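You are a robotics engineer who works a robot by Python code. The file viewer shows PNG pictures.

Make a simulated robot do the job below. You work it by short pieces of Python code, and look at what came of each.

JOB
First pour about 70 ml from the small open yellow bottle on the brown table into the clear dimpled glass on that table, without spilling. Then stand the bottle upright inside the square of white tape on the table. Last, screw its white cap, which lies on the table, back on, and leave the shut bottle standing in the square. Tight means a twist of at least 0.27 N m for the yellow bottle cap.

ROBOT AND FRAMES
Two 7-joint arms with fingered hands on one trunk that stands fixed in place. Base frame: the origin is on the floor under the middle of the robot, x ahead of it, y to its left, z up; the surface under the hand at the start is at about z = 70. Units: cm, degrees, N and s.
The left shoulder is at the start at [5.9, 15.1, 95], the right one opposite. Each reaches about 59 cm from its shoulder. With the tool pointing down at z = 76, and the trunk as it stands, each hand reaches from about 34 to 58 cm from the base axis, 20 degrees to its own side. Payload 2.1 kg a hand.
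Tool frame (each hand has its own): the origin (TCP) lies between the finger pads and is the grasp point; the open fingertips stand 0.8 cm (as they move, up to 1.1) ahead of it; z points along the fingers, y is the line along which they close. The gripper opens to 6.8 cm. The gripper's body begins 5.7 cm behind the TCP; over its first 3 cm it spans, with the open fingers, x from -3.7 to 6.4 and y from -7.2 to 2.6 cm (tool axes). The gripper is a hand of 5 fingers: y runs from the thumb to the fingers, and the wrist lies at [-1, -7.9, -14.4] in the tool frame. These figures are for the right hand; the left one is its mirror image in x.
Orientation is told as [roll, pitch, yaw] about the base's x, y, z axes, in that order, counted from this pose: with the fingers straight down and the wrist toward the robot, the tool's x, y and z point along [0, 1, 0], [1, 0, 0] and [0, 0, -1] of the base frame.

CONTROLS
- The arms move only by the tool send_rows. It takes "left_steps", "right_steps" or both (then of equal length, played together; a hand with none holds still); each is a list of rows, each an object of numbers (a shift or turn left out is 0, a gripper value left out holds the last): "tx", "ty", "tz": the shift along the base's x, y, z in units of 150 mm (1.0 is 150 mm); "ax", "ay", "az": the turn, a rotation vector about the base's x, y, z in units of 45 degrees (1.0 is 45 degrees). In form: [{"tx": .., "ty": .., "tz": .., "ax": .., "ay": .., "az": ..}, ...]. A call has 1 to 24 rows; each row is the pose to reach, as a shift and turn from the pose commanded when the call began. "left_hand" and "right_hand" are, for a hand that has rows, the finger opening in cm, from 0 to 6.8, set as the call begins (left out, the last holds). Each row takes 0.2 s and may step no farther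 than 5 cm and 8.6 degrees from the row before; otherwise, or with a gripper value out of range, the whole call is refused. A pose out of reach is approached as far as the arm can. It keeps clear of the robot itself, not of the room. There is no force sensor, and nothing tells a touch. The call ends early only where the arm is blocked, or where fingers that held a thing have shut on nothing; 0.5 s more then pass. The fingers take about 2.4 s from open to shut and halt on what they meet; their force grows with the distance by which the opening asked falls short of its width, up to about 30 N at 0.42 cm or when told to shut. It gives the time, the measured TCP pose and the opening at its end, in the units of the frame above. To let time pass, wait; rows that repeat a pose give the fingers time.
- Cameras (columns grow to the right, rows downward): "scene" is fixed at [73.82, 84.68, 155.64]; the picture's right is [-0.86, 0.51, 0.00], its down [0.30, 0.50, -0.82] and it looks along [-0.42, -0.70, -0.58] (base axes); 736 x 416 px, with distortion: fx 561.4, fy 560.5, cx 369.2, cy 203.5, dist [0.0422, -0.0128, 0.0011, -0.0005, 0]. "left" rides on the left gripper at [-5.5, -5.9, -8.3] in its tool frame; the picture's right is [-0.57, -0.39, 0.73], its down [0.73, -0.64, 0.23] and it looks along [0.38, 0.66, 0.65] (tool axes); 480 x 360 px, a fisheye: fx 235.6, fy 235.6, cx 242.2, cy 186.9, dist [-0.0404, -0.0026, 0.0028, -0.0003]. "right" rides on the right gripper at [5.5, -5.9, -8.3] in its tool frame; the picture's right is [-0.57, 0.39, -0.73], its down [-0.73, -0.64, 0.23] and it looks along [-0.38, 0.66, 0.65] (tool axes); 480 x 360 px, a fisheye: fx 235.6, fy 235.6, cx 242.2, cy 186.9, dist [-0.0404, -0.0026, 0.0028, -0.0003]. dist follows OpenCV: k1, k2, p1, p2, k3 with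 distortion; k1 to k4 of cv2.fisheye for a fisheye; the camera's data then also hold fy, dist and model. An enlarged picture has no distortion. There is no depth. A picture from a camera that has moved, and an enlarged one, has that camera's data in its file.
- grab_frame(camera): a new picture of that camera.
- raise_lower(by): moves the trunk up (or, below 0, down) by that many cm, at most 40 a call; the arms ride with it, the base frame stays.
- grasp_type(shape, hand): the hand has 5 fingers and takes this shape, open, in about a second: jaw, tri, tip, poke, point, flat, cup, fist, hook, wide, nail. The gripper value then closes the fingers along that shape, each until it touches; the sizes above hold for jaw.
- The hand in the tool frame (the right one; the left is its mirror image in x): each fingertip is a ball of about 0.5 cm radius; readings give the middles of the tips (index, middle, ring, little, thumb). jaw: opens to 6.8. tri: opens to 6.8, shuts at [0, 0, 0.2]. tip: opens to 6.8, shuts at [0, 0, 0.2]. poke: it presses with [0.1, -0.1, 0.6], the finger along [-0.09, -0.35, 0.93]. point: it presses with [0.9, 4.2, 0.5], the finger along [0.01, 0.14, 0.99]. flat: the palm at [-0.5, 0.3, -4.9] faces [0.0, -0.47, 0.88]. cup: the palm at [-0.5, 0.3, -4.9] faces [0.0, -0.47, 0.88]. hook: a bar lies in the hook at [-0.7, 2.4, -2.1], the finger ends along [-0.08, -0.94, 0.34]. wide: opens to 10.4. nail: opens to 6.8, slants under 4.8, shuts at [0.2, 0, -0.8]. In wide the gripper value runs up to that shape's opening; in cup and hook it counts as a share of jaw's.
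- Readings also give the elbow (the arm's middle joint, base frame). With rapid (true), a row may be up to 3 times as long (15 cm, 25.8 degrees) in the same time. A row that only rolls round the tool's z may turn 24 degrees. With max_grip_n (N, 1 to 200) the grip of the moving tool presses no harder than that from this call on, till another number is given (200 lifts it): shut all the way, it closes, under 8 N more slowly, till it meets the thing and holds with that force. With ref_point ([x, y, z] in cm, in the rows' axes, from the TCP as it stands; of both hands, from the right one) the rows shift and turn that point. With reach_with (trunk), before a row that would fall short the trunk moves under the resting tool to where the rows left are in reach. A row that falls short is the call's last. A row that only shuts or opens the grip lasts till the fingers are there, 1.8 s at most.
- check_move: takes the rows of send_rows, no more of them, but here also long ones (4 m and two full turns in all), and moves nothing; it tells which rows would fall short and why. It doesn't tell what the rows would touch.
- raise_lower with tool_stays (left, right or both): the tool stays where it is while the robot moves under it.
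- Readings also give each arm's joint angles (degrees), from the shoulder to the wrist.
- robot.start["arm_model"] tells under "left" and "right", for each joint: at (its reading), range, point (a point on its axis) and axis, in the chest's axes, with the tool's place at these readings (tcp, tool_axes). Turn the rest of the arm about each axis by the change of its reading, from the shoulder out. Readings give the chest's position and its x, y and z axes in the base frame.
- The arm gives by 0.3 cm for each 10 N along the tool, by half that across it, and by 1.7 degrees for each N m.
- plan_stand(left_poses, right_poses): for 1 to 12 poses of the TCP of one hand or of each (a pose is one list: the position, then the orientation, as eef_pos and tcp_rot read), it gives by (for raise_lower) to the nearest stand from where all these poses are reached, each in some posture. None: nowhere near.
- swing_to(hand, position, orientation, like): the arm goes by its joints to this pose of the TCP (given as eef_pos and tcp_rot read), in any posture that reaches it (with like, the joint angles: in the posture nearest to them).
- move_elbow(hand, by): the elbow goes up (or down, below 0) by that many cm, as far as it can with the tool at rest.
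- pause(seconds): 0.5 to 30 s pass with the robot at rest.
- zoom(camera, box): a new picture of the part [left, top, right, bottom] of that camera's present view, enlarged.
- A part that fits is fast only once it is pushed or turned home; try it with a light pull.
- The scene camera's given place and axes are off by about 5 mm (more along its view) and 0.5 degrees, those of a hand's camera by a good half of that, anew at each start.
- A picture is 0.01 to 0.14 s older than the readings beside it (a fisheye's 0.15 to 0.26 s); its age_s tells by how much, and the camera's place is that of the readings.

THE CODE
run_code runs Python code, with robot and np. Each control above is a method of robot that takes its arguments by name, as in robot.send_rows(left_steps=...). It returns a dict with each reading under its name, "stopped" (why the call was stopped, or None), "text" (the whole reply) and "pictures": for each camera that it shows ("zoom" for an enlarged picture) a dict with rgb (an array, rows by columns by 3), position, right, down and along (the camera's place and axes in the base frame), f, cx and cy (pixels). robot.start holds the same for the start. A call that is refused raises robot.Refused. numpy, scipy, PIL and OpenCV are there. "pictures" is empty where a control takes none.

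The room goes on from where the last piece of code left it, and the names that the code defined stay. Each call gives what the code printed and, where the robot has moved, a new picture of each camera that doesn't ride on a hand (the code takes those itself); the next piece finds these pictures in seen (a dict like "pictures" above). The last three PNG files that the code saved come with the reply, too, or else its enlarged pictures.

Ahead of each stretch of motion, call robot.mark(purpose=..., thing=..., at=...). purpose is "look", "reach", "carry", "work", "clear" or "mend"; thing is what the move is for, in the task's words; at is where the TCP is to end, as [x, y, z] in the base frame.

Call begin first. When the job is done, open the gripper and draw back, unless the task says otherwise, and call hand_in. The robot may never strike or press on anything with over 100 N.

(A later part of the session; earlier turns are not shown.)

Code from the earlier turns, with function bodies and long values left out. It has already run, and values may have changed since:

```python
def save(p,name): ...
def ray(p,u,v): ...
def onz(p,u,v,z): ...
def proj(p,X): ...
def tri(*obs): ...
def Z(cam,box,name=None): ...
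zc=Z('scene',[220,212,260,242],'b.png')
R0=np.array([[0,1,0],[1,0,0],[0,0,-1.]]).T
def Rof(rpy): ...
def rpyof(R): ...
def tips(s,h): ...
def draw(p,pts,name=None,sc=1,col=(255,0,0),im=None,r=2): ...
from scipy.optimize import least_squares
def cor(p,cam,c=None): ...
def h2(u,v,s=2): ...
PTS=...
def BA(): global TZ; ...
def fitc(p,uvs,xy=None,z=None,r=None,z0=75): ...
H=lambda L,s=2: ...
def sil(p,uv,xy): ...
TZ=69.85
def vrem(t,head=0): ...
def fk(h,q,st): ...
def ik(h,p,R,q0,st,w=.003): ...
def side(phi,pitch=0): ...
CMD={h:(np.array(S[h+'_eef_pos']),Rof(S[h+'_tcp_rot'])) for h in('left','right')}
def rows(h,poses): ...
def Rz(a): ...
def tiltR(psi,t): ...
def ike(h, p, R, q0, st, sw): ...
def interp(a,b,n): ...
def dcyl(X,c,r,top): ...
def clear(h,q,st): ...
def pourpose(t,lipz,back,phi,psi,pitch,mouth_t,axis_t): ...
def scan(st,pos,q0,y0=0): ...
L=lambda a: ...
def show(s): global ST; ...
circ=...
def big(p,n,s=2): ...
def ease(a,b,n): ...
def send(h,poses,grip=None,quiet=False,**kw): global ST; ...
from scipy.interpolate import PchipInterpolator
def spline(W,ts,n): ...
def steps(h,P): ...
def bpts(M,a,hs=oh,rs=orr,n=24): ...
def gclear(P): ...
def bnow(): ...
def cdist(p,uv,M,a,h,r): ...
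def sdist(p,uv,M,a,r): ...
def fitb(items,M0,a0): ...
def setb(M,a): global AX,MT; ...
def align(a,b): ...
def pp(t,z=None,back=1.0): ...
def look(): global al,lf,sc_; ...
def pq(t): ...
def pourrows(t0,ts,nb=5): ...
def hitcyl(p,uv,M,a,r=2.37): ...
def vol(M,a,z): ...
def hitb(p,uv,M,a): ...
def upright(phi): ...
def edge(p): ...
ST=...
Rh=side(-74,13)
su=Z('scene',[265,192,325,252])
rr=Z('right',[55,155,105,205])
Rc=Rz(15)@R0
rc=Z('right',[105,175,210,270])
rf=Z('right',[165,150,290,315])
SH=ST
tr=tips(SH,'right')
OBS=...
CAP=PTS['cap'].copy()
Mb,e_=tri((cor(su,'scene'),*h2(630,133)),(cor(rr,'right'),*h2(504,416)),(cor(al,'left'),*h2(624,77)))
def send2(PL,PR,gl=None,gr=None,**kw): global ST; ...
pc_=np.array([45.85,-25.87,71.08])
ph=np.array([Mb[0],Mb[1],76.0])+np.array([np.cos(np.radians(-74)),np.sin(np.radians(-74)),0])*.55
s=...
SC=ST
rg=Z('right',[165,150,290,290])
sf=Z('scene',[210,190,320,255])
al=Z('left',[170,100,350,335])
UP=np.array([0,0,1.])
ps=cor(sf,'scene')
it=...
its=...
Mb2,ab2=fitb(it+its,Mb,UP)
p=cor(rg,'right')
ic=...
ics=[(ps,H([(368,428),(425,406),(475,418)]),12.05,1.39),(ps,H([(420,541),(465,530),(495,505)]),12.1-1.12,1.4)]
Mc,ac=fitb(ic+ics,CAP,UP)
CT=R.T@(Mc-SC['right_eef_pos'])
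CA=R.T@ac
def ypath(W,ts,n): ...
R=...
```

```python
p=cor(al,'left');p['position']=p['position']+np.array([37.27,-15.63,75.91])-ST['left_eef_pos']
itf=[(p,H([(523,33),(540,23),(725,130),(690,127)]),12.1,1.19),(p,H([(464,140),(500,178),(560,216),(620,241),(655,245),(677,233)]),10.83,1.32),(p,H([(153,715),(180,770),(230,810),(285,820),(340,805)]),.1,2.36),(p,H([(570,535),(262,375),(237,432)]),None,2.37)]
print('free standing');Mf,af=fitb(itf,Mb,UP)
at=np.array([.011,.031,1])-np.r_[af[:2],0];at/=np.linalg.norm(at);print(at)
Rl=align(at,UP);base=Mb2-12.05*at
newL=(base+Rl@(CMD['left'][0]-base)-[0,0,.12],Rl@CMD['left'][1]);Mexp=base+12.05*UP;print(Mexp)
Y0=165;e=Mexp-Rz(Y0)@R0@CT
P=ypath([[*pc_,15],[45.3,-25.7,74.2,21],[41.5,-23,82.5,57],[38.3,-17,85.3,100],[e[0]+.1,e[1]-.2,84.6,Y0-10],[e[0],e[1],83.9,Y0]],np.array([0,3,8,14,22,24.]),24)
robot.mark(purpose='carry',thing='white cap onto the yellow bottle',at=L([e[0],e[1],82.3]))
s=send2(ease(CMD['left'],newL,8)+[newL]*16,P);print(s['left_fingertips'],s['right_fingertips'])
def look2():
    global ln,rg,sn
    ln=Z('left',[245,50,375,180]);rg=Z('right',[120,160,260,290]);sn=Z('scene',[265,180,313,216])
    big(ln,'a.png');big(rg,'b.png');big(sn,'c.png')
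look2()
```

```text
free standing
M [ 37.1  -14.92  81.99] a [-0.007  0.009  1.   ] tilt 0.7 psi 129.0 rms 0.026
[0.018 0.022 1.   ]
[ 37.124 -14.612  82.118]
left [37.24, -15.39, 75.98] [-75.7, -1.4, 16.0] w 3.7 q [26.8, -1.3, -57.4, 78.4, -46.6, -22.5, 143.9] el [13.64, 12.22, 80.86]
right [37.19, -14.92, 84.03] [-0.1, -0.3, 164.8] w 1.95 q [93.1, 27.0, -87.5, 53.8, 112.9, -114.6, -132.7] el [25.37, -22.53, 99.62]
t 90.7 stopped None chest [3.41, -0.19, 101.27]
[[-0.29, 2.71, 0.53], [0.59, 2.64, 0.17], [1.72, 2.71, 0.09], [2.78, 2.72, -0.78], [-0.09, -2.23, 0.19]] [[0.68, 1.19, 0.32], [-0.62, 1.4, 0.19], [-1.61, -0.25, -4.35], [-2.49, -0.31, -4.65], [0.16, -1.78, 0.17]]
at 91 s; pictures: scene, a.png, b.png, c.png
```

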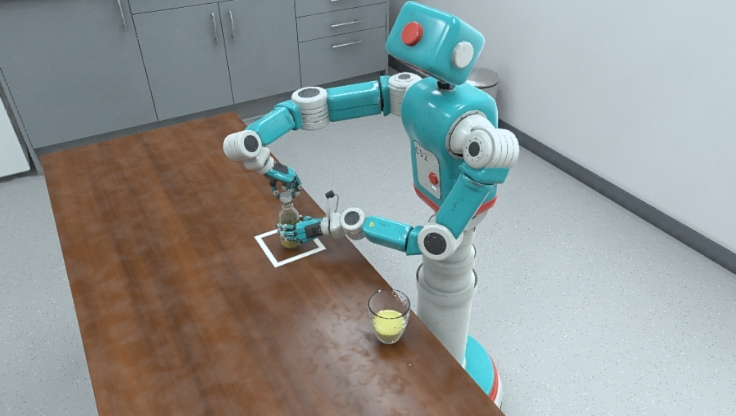

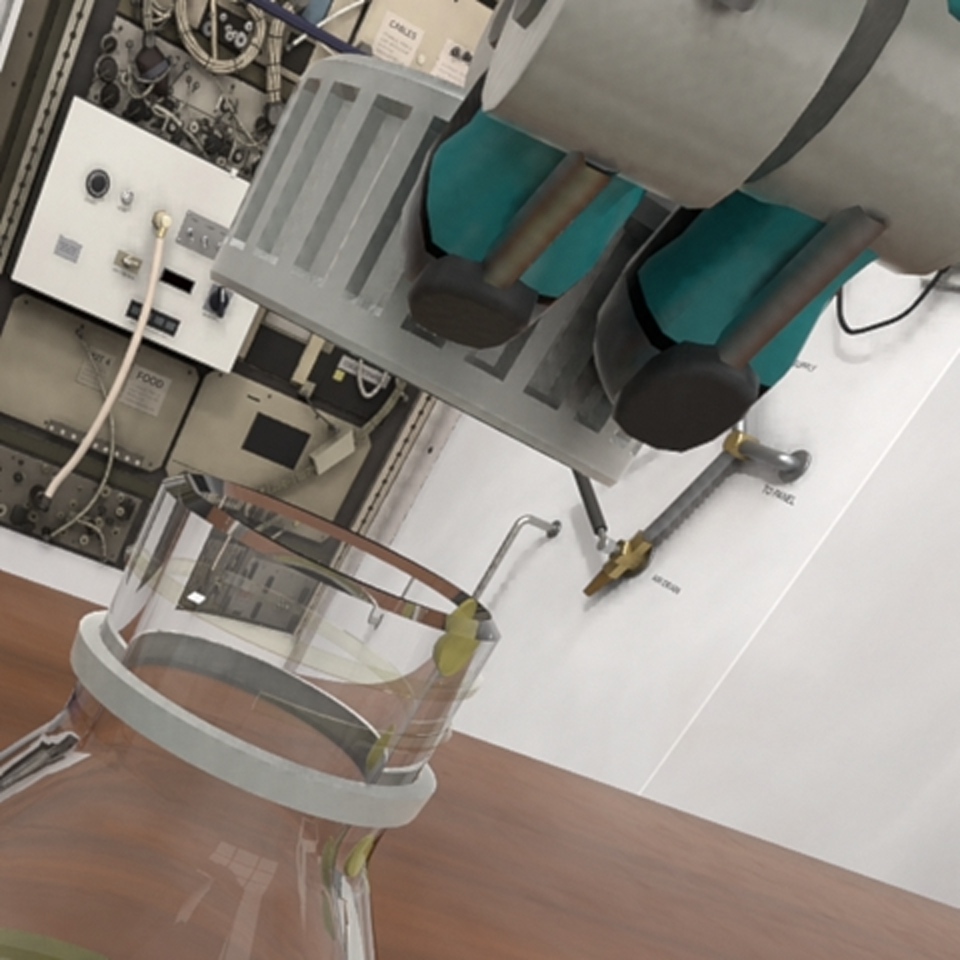

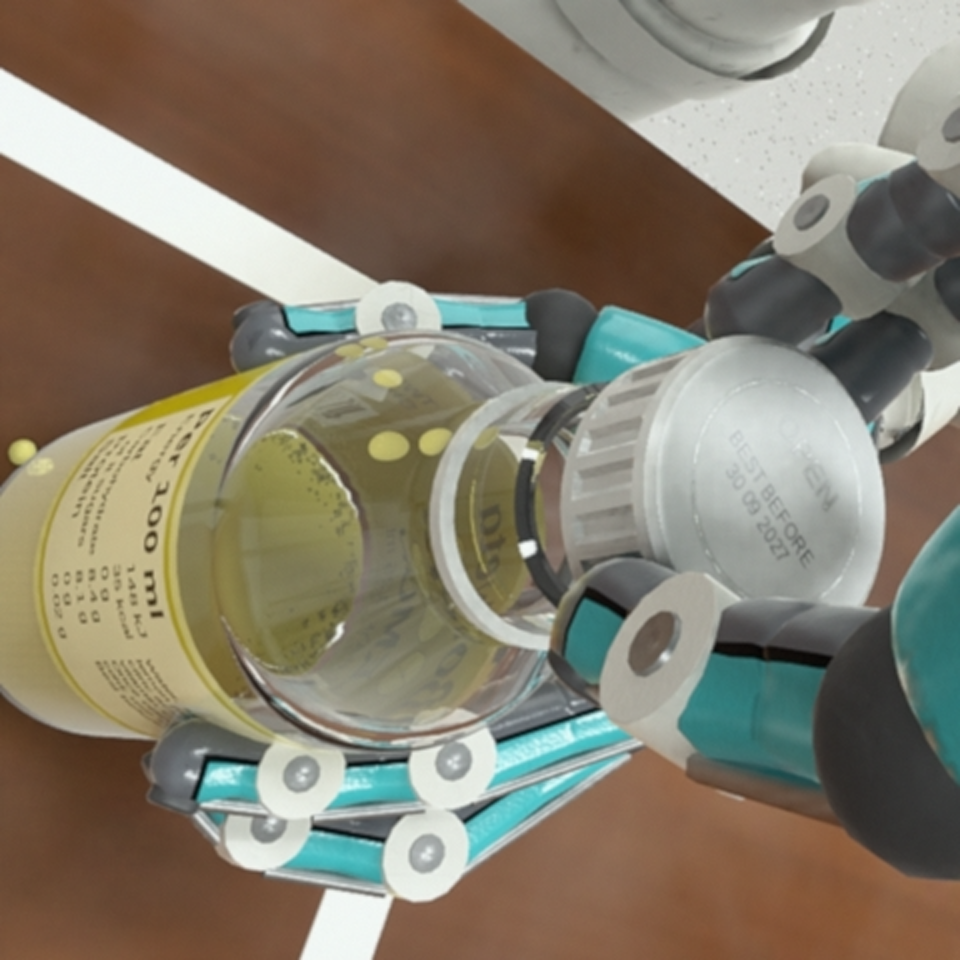

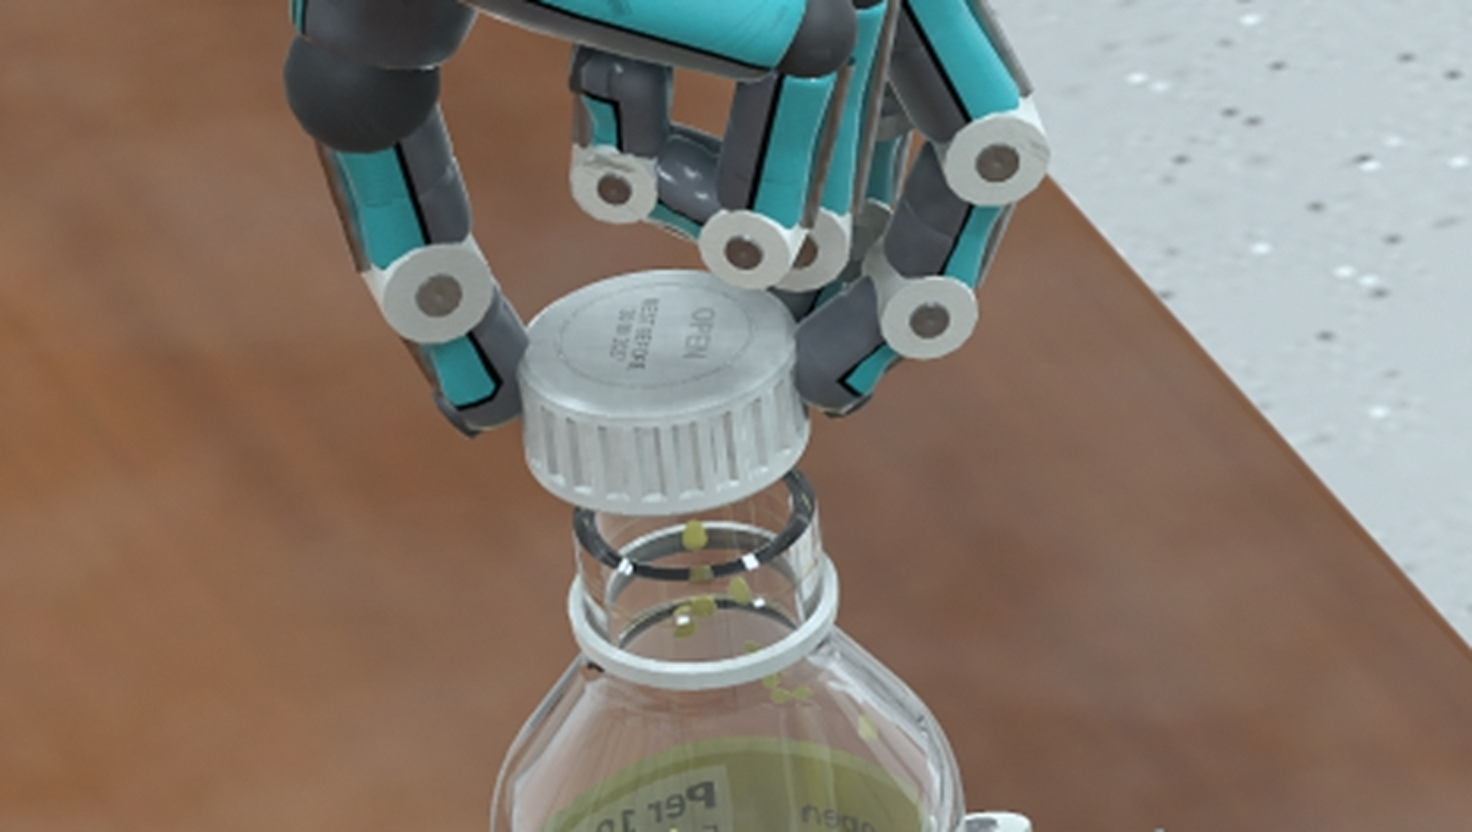

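```python
pl,pr,ps=cor(ln,'left'),cor(rg,'right'),cor(sn,'scene')
nb=[(pl,H([(164,482),(185,472),(498,632),(440,622),(300,560),(330,522)]),12.1,1.19),(pl,H([(71,662),(115,718),(200,773),(300,813),(370,827),(412,820)]),10.83,1.32),
(pr,H([(514,505),(530,435),(570,390),(528,570),(552,605)]),12.1,1.19),(pr,H([(431,510),(448,440),(500,392),(445,580),(490,635),(530,650)]),10.83,1.32),
(ps,H([(573,520),(600,560),(690,580),(770,558),(816,505)]),12.1,1.19),(ps,H([(574,635),(620,676),(700,689),(780,670),(830,628)]),10.83,1.32)]
body=[(pr,H([(35,570),(55,490),(110,425),(48,650),(100,715)]),3.26,2.38)]
Mn,an=fitb(nb+body,Mexp,UP)
def shift(p,items,M,a):
    def mk(x): q=dict(p);q['position']=p['position']+x;return q
    def res(x): return np.concatenate([cdist(mk(x),uv,M,a,h,r) for pp_,uv,h,r in items if pp_ is p]+[x*.08])
    s=least_squares(res,np.zeros(3)+.01);print('shift',s.x.round(2),np.sqrt((s.fun**2).mean()).round(3));return mk(s.x)
ql,qr_,qs=[shift(p,nb,Mn,an) for p in(pl,pr,ps)]
CH=1.12
cb=[(ql,H([(212,279),(400,375),(616,485)]),12.1-CH,1.4),(ql,H([(250,190),(290,105)]),None,1.4),
(qr_,H([(561,520),(572,450),(610,385),(570,570)]),12.1-CH,1.4),(qr_,H([(885,520),(865,425),(805,353),(745,336),(868,600)]),12.05,1.39),
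(qs,H([(530,470),(580,505),(660,514),(740,498),(795,462)]),12.1-CH,1.4),(qs,H([(525,330),(580,287),(670,269),(785,310)]),12.05,1.39),(qs,H([(522,420),(809,425)]),None,1.4)]
Mc,ac=fitb(cb,Mn+[0,0,2.1],UP)
print('cap bottom - mouth',Mc-CH*ac-Mn)
R=CMD['right'][1];CT=R.T@(Mc-CMD['right'][0]);CA=R.T@ac;print(CT,CA)
X=np.r_[bpts(Mn,an,[10.83,12.1],[1.32,1.19]),bpts(Mc,ac,[12.1-CH,12.05],[1.4,1.39])]
draw(ql,X,'a.png',2);draw(qr_,X,'b.png',2);draw(qs,X,'c.png',2);
```

```text
M [ 37.07 -14.52  81.93] a [-0.006 -0.007  1.   ] tilt 0.5 psi -128.8 rms 0.113
shift [-0.09  0.15  0.13] 0.018
shift [-0.04 -0.15 -0.01] 0.018
shift [-0.04  0.21 -0.08] 0.016
M [ 37.25 -14.5   84.07] a [ 0.004 -0.036  0.999] tilt 2.1 psi -83.0 rms 0.053
cap bottom - mouth [0.18  0.062 1.017]
[-0.452 -0.174 -0.169] [ 0.033 -0.013 -0.999]
at 91 s; pictures: a.png, b.png, c.png
```

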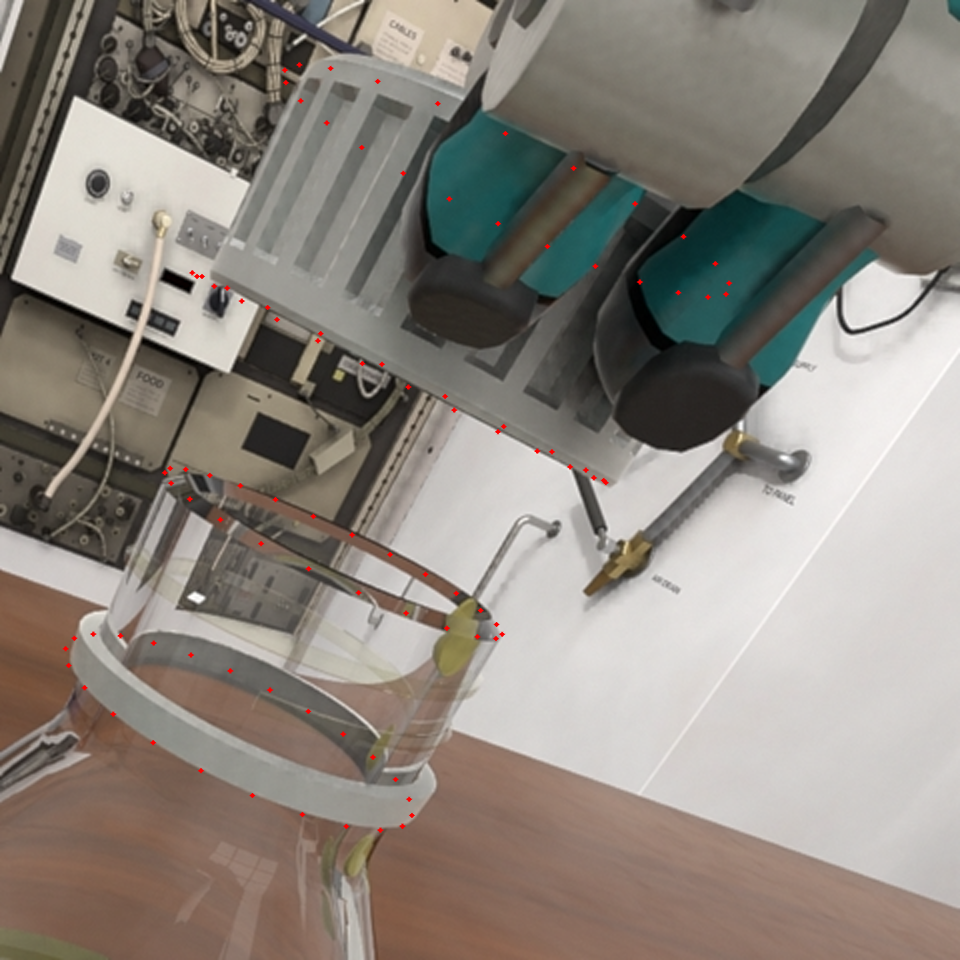

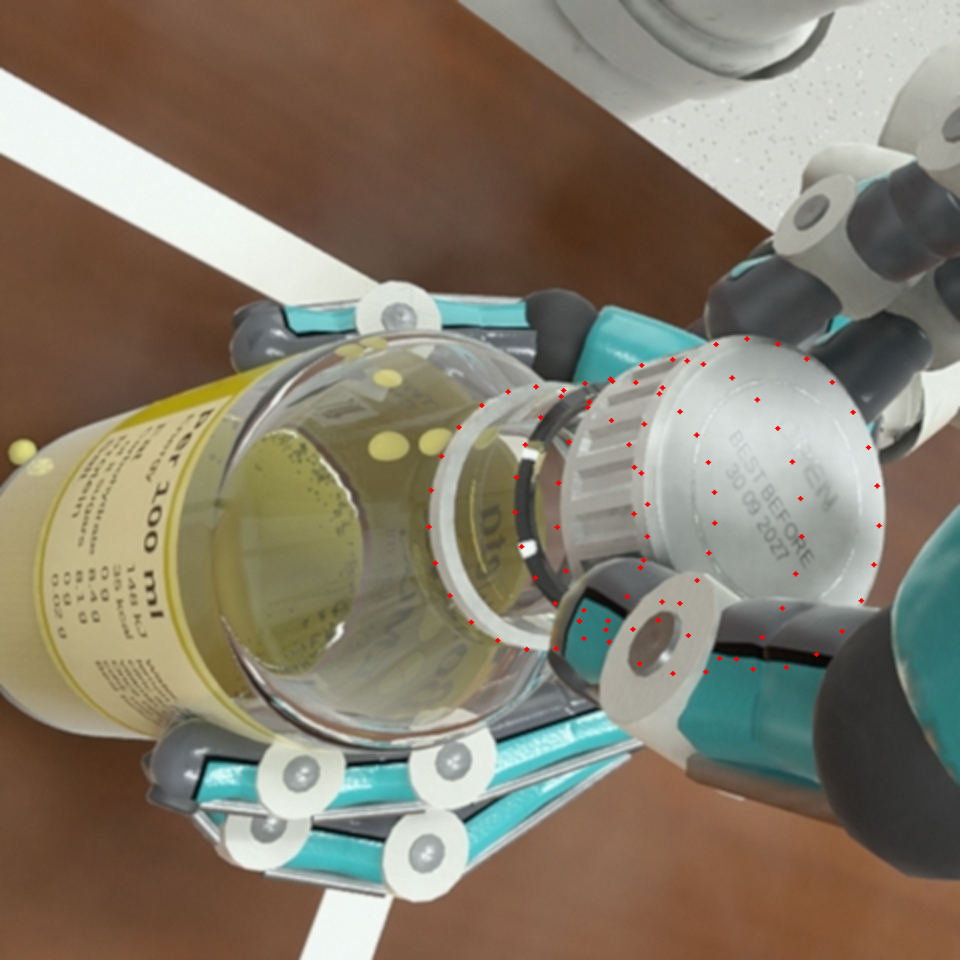

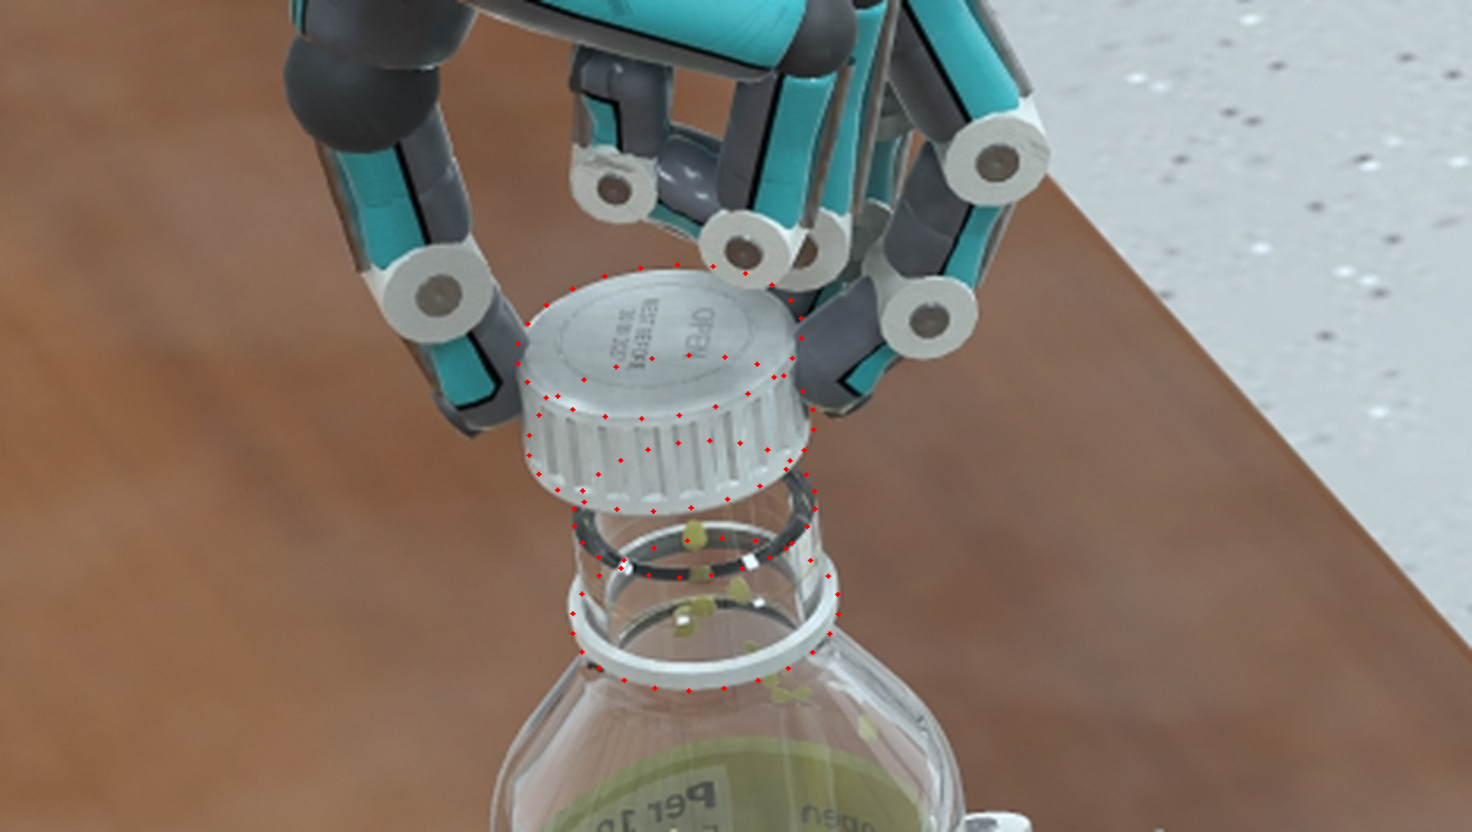

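```python
Rfix=align(np.array([.004,-.028,1])/np.linalg.norm([.004,-.028,1]),UP)
p0,R0c=CMD['right'];piv=Mc-CH*ac
Rn=Rfix@R0c;pn=piv+Rfix@(p0-piv)+[-.15,-.05,0]
P=[(pn-[0,0,d],Rn) for d in(.3,.7,1.05,1.35,1.6,1.78)]
ck=robot.check_move(right_steps=rows('right',P))['text'];print(ck)
if ck.startswith('every'):
    s=send('right',P);print(s['left_fingertips'],s['right_fingertips']);look2()
```

```text
every row is in reach
right fingertips at the last pose, as now bent (base frame): [[35.5, -15.2, 81.8], [35.6, -14.0, 81.9], [37.5, -13.3, 86.4], [37.8, -12.6, 86.8], [38.5, -15.5, 82.0]]
right [36.84, -14.89, 82.38] [1.5, 0.8, 164.8] w 1.96 err [0.03 0.03 0.25] [-0.1 -0.2 -0.2] q [93.5, 27.7, -93.4, 56.4, 114.6, -110.0, -132.5] el [25.42, -22.97, 99.7] t 92.2
{"right joints allow a turn about the tool's z of": [280.0, -50.0]}
[[-0.42, 2.77, 0.37], [0.59, 2.64, 0.17], [1.72, 2.71, 0.09], [2.78, 2.72, -0.78], [0.05, -2.16, 0.16]] [[0.69, 1.07, 0.24], [-0.62, 1.33, 0.06], [-1.61, -0.25, -4.35], [-2.49, -0.31, -4.65], [0.03, -1.81, 0.16]]
at 92 s; pictures: scene, a.png, b.png, c.png
```

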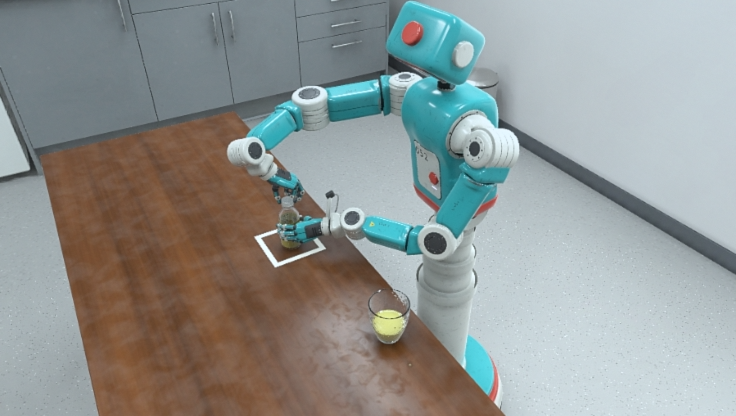

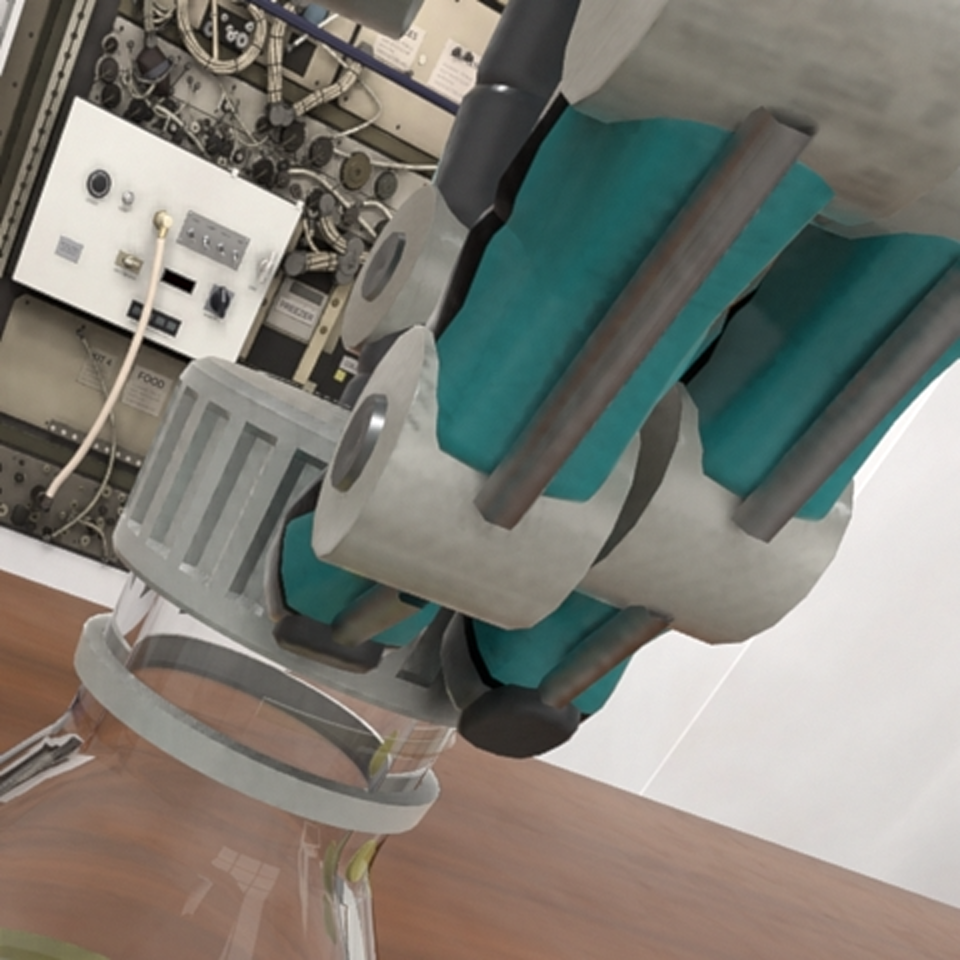

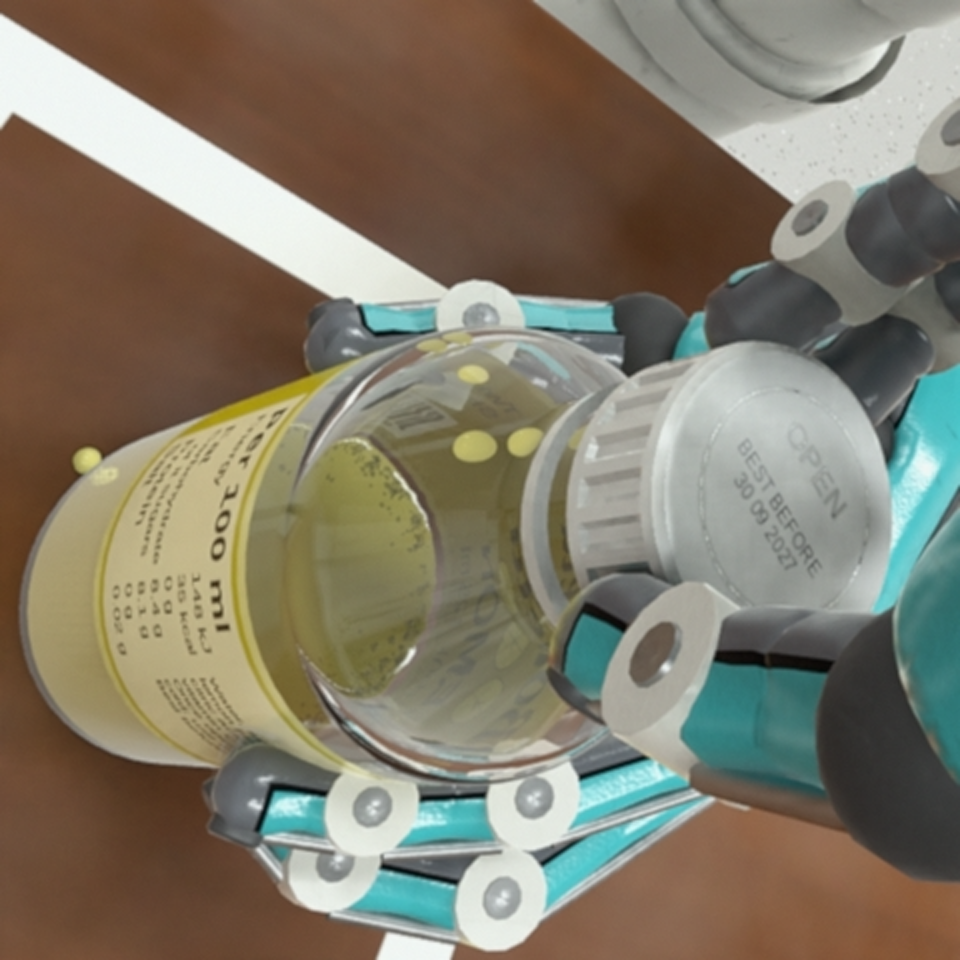

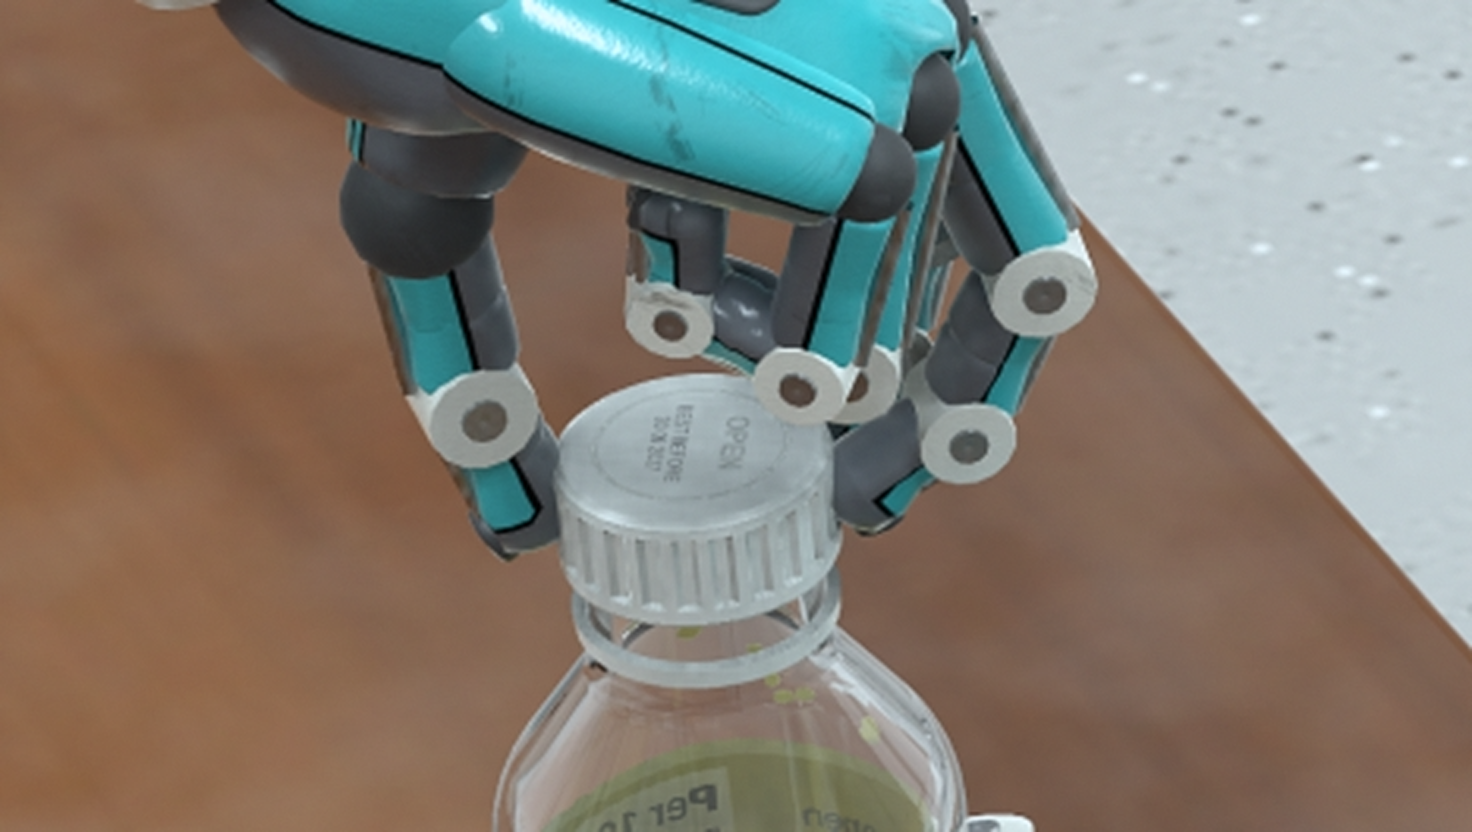

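```python
AXY=np.array([37.09,-14.66,0]);YAW=165.
def turn(deg,n,dz,ramp=True):
    p,R=CMD['right'];t=np.arange(1,n+1)/n
    return [(AXY+Rz(-deg*u)@(p-AXY)+[0,0,dz*u],Rz(-deg*u)@R) for u in t]
print(robot.check_move(right_steps=rows('right',turn(178,12,-.15)))['text'])
P=turn(110,13,-.1)
robot.mark(purpose='work',thing='screw the white cap on',at=L(P[-1][0]))
s=send('right',P);YAW-=110;print(s['left_fingertips'],s['right_fingertips']);look2()
```

```text
every row is in reach
right fingertips at the last pose, as now bent (base frame): [[38.6, -14.0, 81.8], [38.5, -15.2, 81.9], [36.7, -16.0, 86.2], [36.5, -16.8, 86.6], [35.5, -14.0, 81.8]]
right [36.77, -14.28, 82.33] [1.4, 0.1, 55.1] w 1.99 err [-0.17  0.03  0.3 ] [ 0.4 -0.4  0.1] q [94.7, 63.1, -96.7, 106.7, 96.5, -45.7, -15.6] el [16.96, -33.55, 100.03] t 95.2
{"right joints allow a turn about the tool's z of": [190.0, -150.0]}
[[-0.42, 2.77, 0.37], [0.69, 2.54, 0.31], [1.79, 2.68, 0.05], [2.78, 2.72, -0.78], [0.05, -2.16, 0.16]] [[0.67, 1.21, 0.29], [-0.61, 1.52, 0.25], [-1.61, -0.25, -4.35], [-2.49, -0.31, -4.65], [0.04, -1.79, 0.22]]
at 95 s; pictures: scene, a.png, b.png, c.png
```

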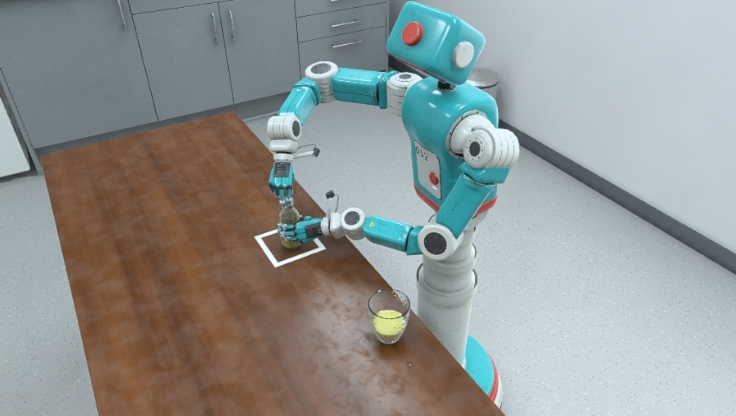

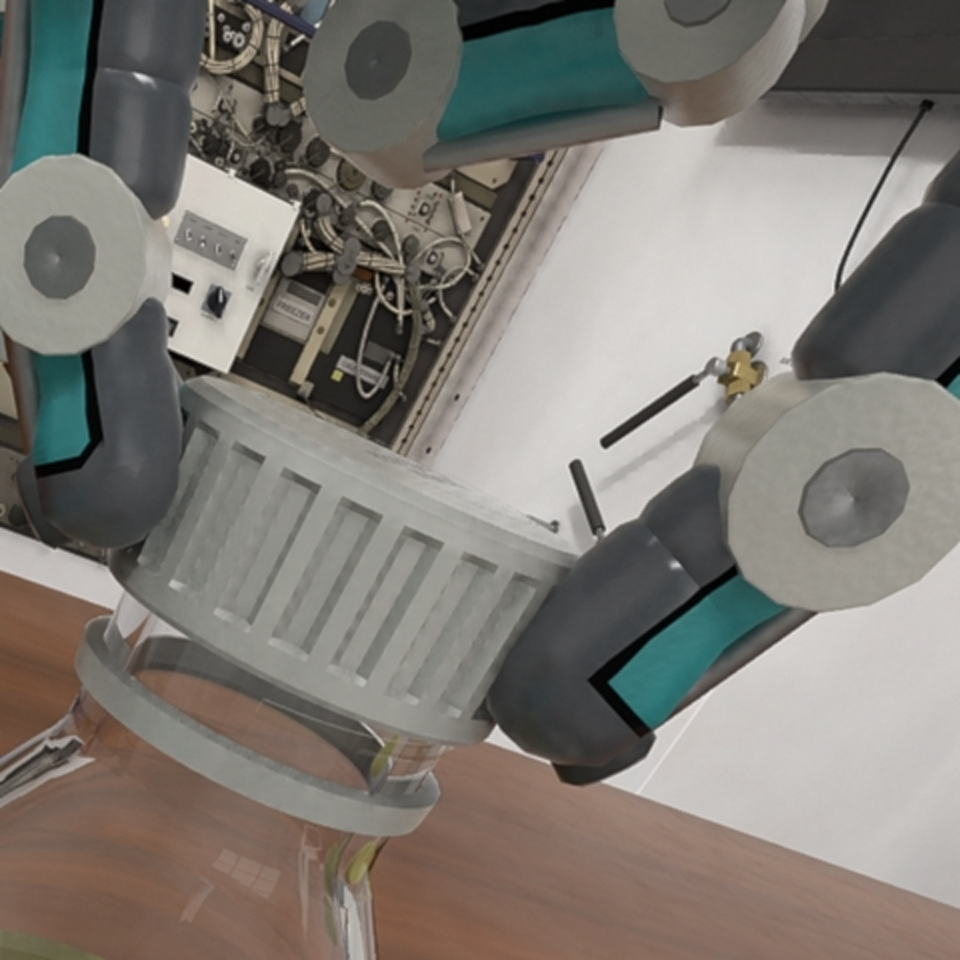

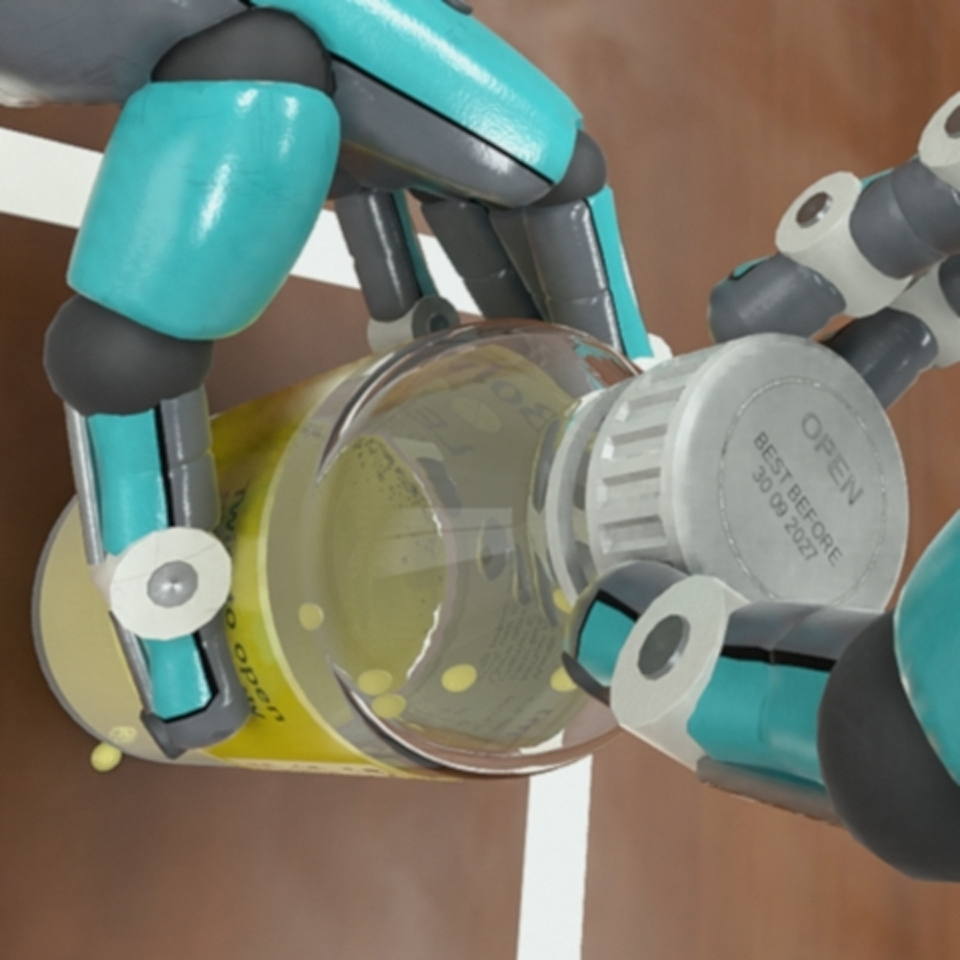

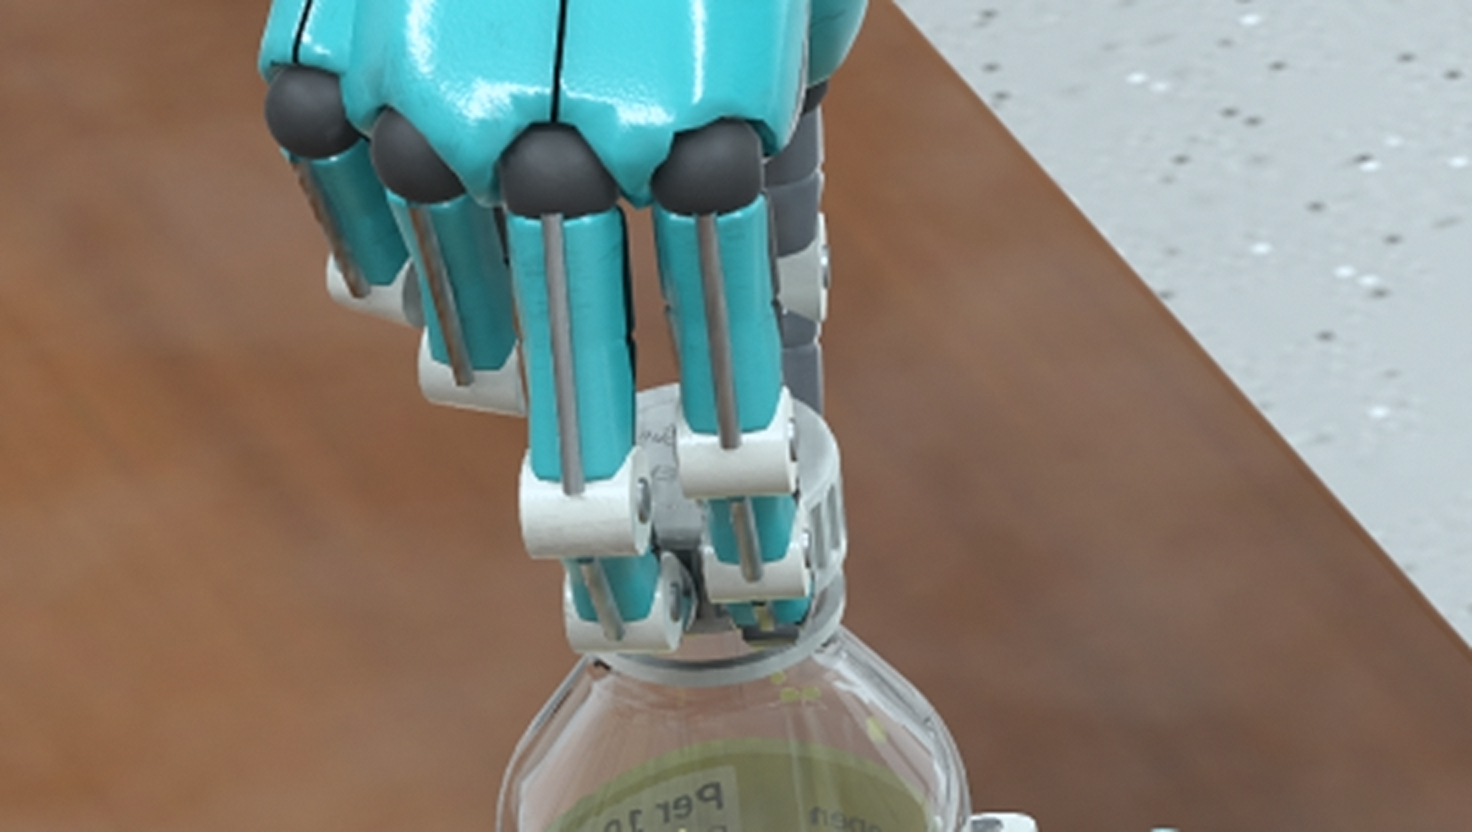

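```python
def turn(deg,n,dz,dax=(0,0,0)):
    p,R=CMD['right'];t=np.arange(1,n+1)/n
    return [(AXY+np.array(dax)*min(1,3*u)+Rz(-deg*u)@(p-AXY)+[0,0,dz*u],Rz(-deg*u)@R) for u in t]
dax=np.array([.1,-.03,0])
print(robot.check_move(right_steps=rows('right',turn(178,21,-.15,dax)))['text'])
P=turn(144,17,-.13,dax);ck=robot.check_move(right_steps=rows('right',P))['text'];print(ck)
q=np.array(ST['right_joint angles'])
for p_,R in P[::2]: q,e=ik('right',p_,R,q,ST);print(q.round(),round(e,2),fk('right',q,ST)[2][[3,5]].round().tolist())
if ck.startswith('every'):
    s=send('right',P);YAW-=144;AXY=AXY+dax;print(s['left_fingertips'],s['right_fingertips']);look2()
```

```text
every row is in reach
right fingertips at the last pose, as now bent (base frame): [[37.2, -16.4, 81.6], [36.0, -16.0, 81.6], [36.1, -13.9, 86.1], [35.4, -13.4, 86.5], [38.3, -13.5, 81.7]]
every row is in reach
right fingertips at the last pose, as now bent (base frame): [[38.1, -16.1, 81.6], [36.9, -16.4, 81.7], [35.8, -14.7, 86.2], [35.0, -14.6, 86.5], [37.5, -13.1, 81.7]]
[ 95.  63. -98. 109.  87. -44.  -1.] 0.0 [[17.0, -34.0, 100.0], [33.0, -21.0, 96.0]]
[ 93.  63. -96. 115.  67. -48.  31.] 0.0 [[17.0, -34.0, 100.0], [31.0, -19.0, 96.0]]
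[ 91.  61. -94. 120.  53. -58.  57.] 0.0 [[18.0, -33.0, 99.0], [30.0, -17.0, 96.0]]
[ 90.  57. -93. 121.  46. -72.  77.] 0.0 [[19.0, -32.0, 99.0], [30.0, -15.0, 96.0]]
[ 89.  52. -92. 120.  44. -85.  94.] 0.0 [[20.0, -31.0, 99.0], [30.0, -13.0, 96.0]]
[ 88.  46. -91. 117.  46. -97. 109.] 0.0 [[22.0, -29.0, 98.0], [31.0, -11.0, 96.0]]
[  87.   40.  -89.  111.   49. -107.  122.] 0.0 [[23.0, -27.0, 98.0], [32.0, -9.0, 96.0]]
[  86.   35.  -87.  103.   54. -115.  135.] 0.0 [[24.0, -26.0, 97.0], [34.0, -8.0, 96.0]]
[  92.   30.  -94.   94.   66. -115.  150.] 0.0 [[25.0, -24.0, 99.0], [36.0, -7.0, 96.0]]
right [37.55, -14.9, 82.07] [1.4, 0.8, -88.9] w 2.02 err [ 0.04 -0.01  0.17] [0.2 0.1 0.1] q [104.6, 29.2, -108.9, 96.3, 77.6, -106.2, 154.9] el [25.46, -23.55, 102.28] t 99.1
{"right joints allow a turn about the tool's z of": [30.0, -120.0]}
[[-0.29, 2.72, 0.41], [0.69, 2.54, 0.31], [1.79, 2.68, 0.05], [2.78, 2.72, -0.78], [-0.09, -2.18, 0.14]] [[0.67, 1.2, 0.12], [-0.47, 1.29, 0.2], [-1.61, -0.25, -4.35], [-2.49, -0.31, -4.65], [0.16, -1.78, 0.2]]
at 99 s; pictures: scene, a.png, b.png, c.png
```

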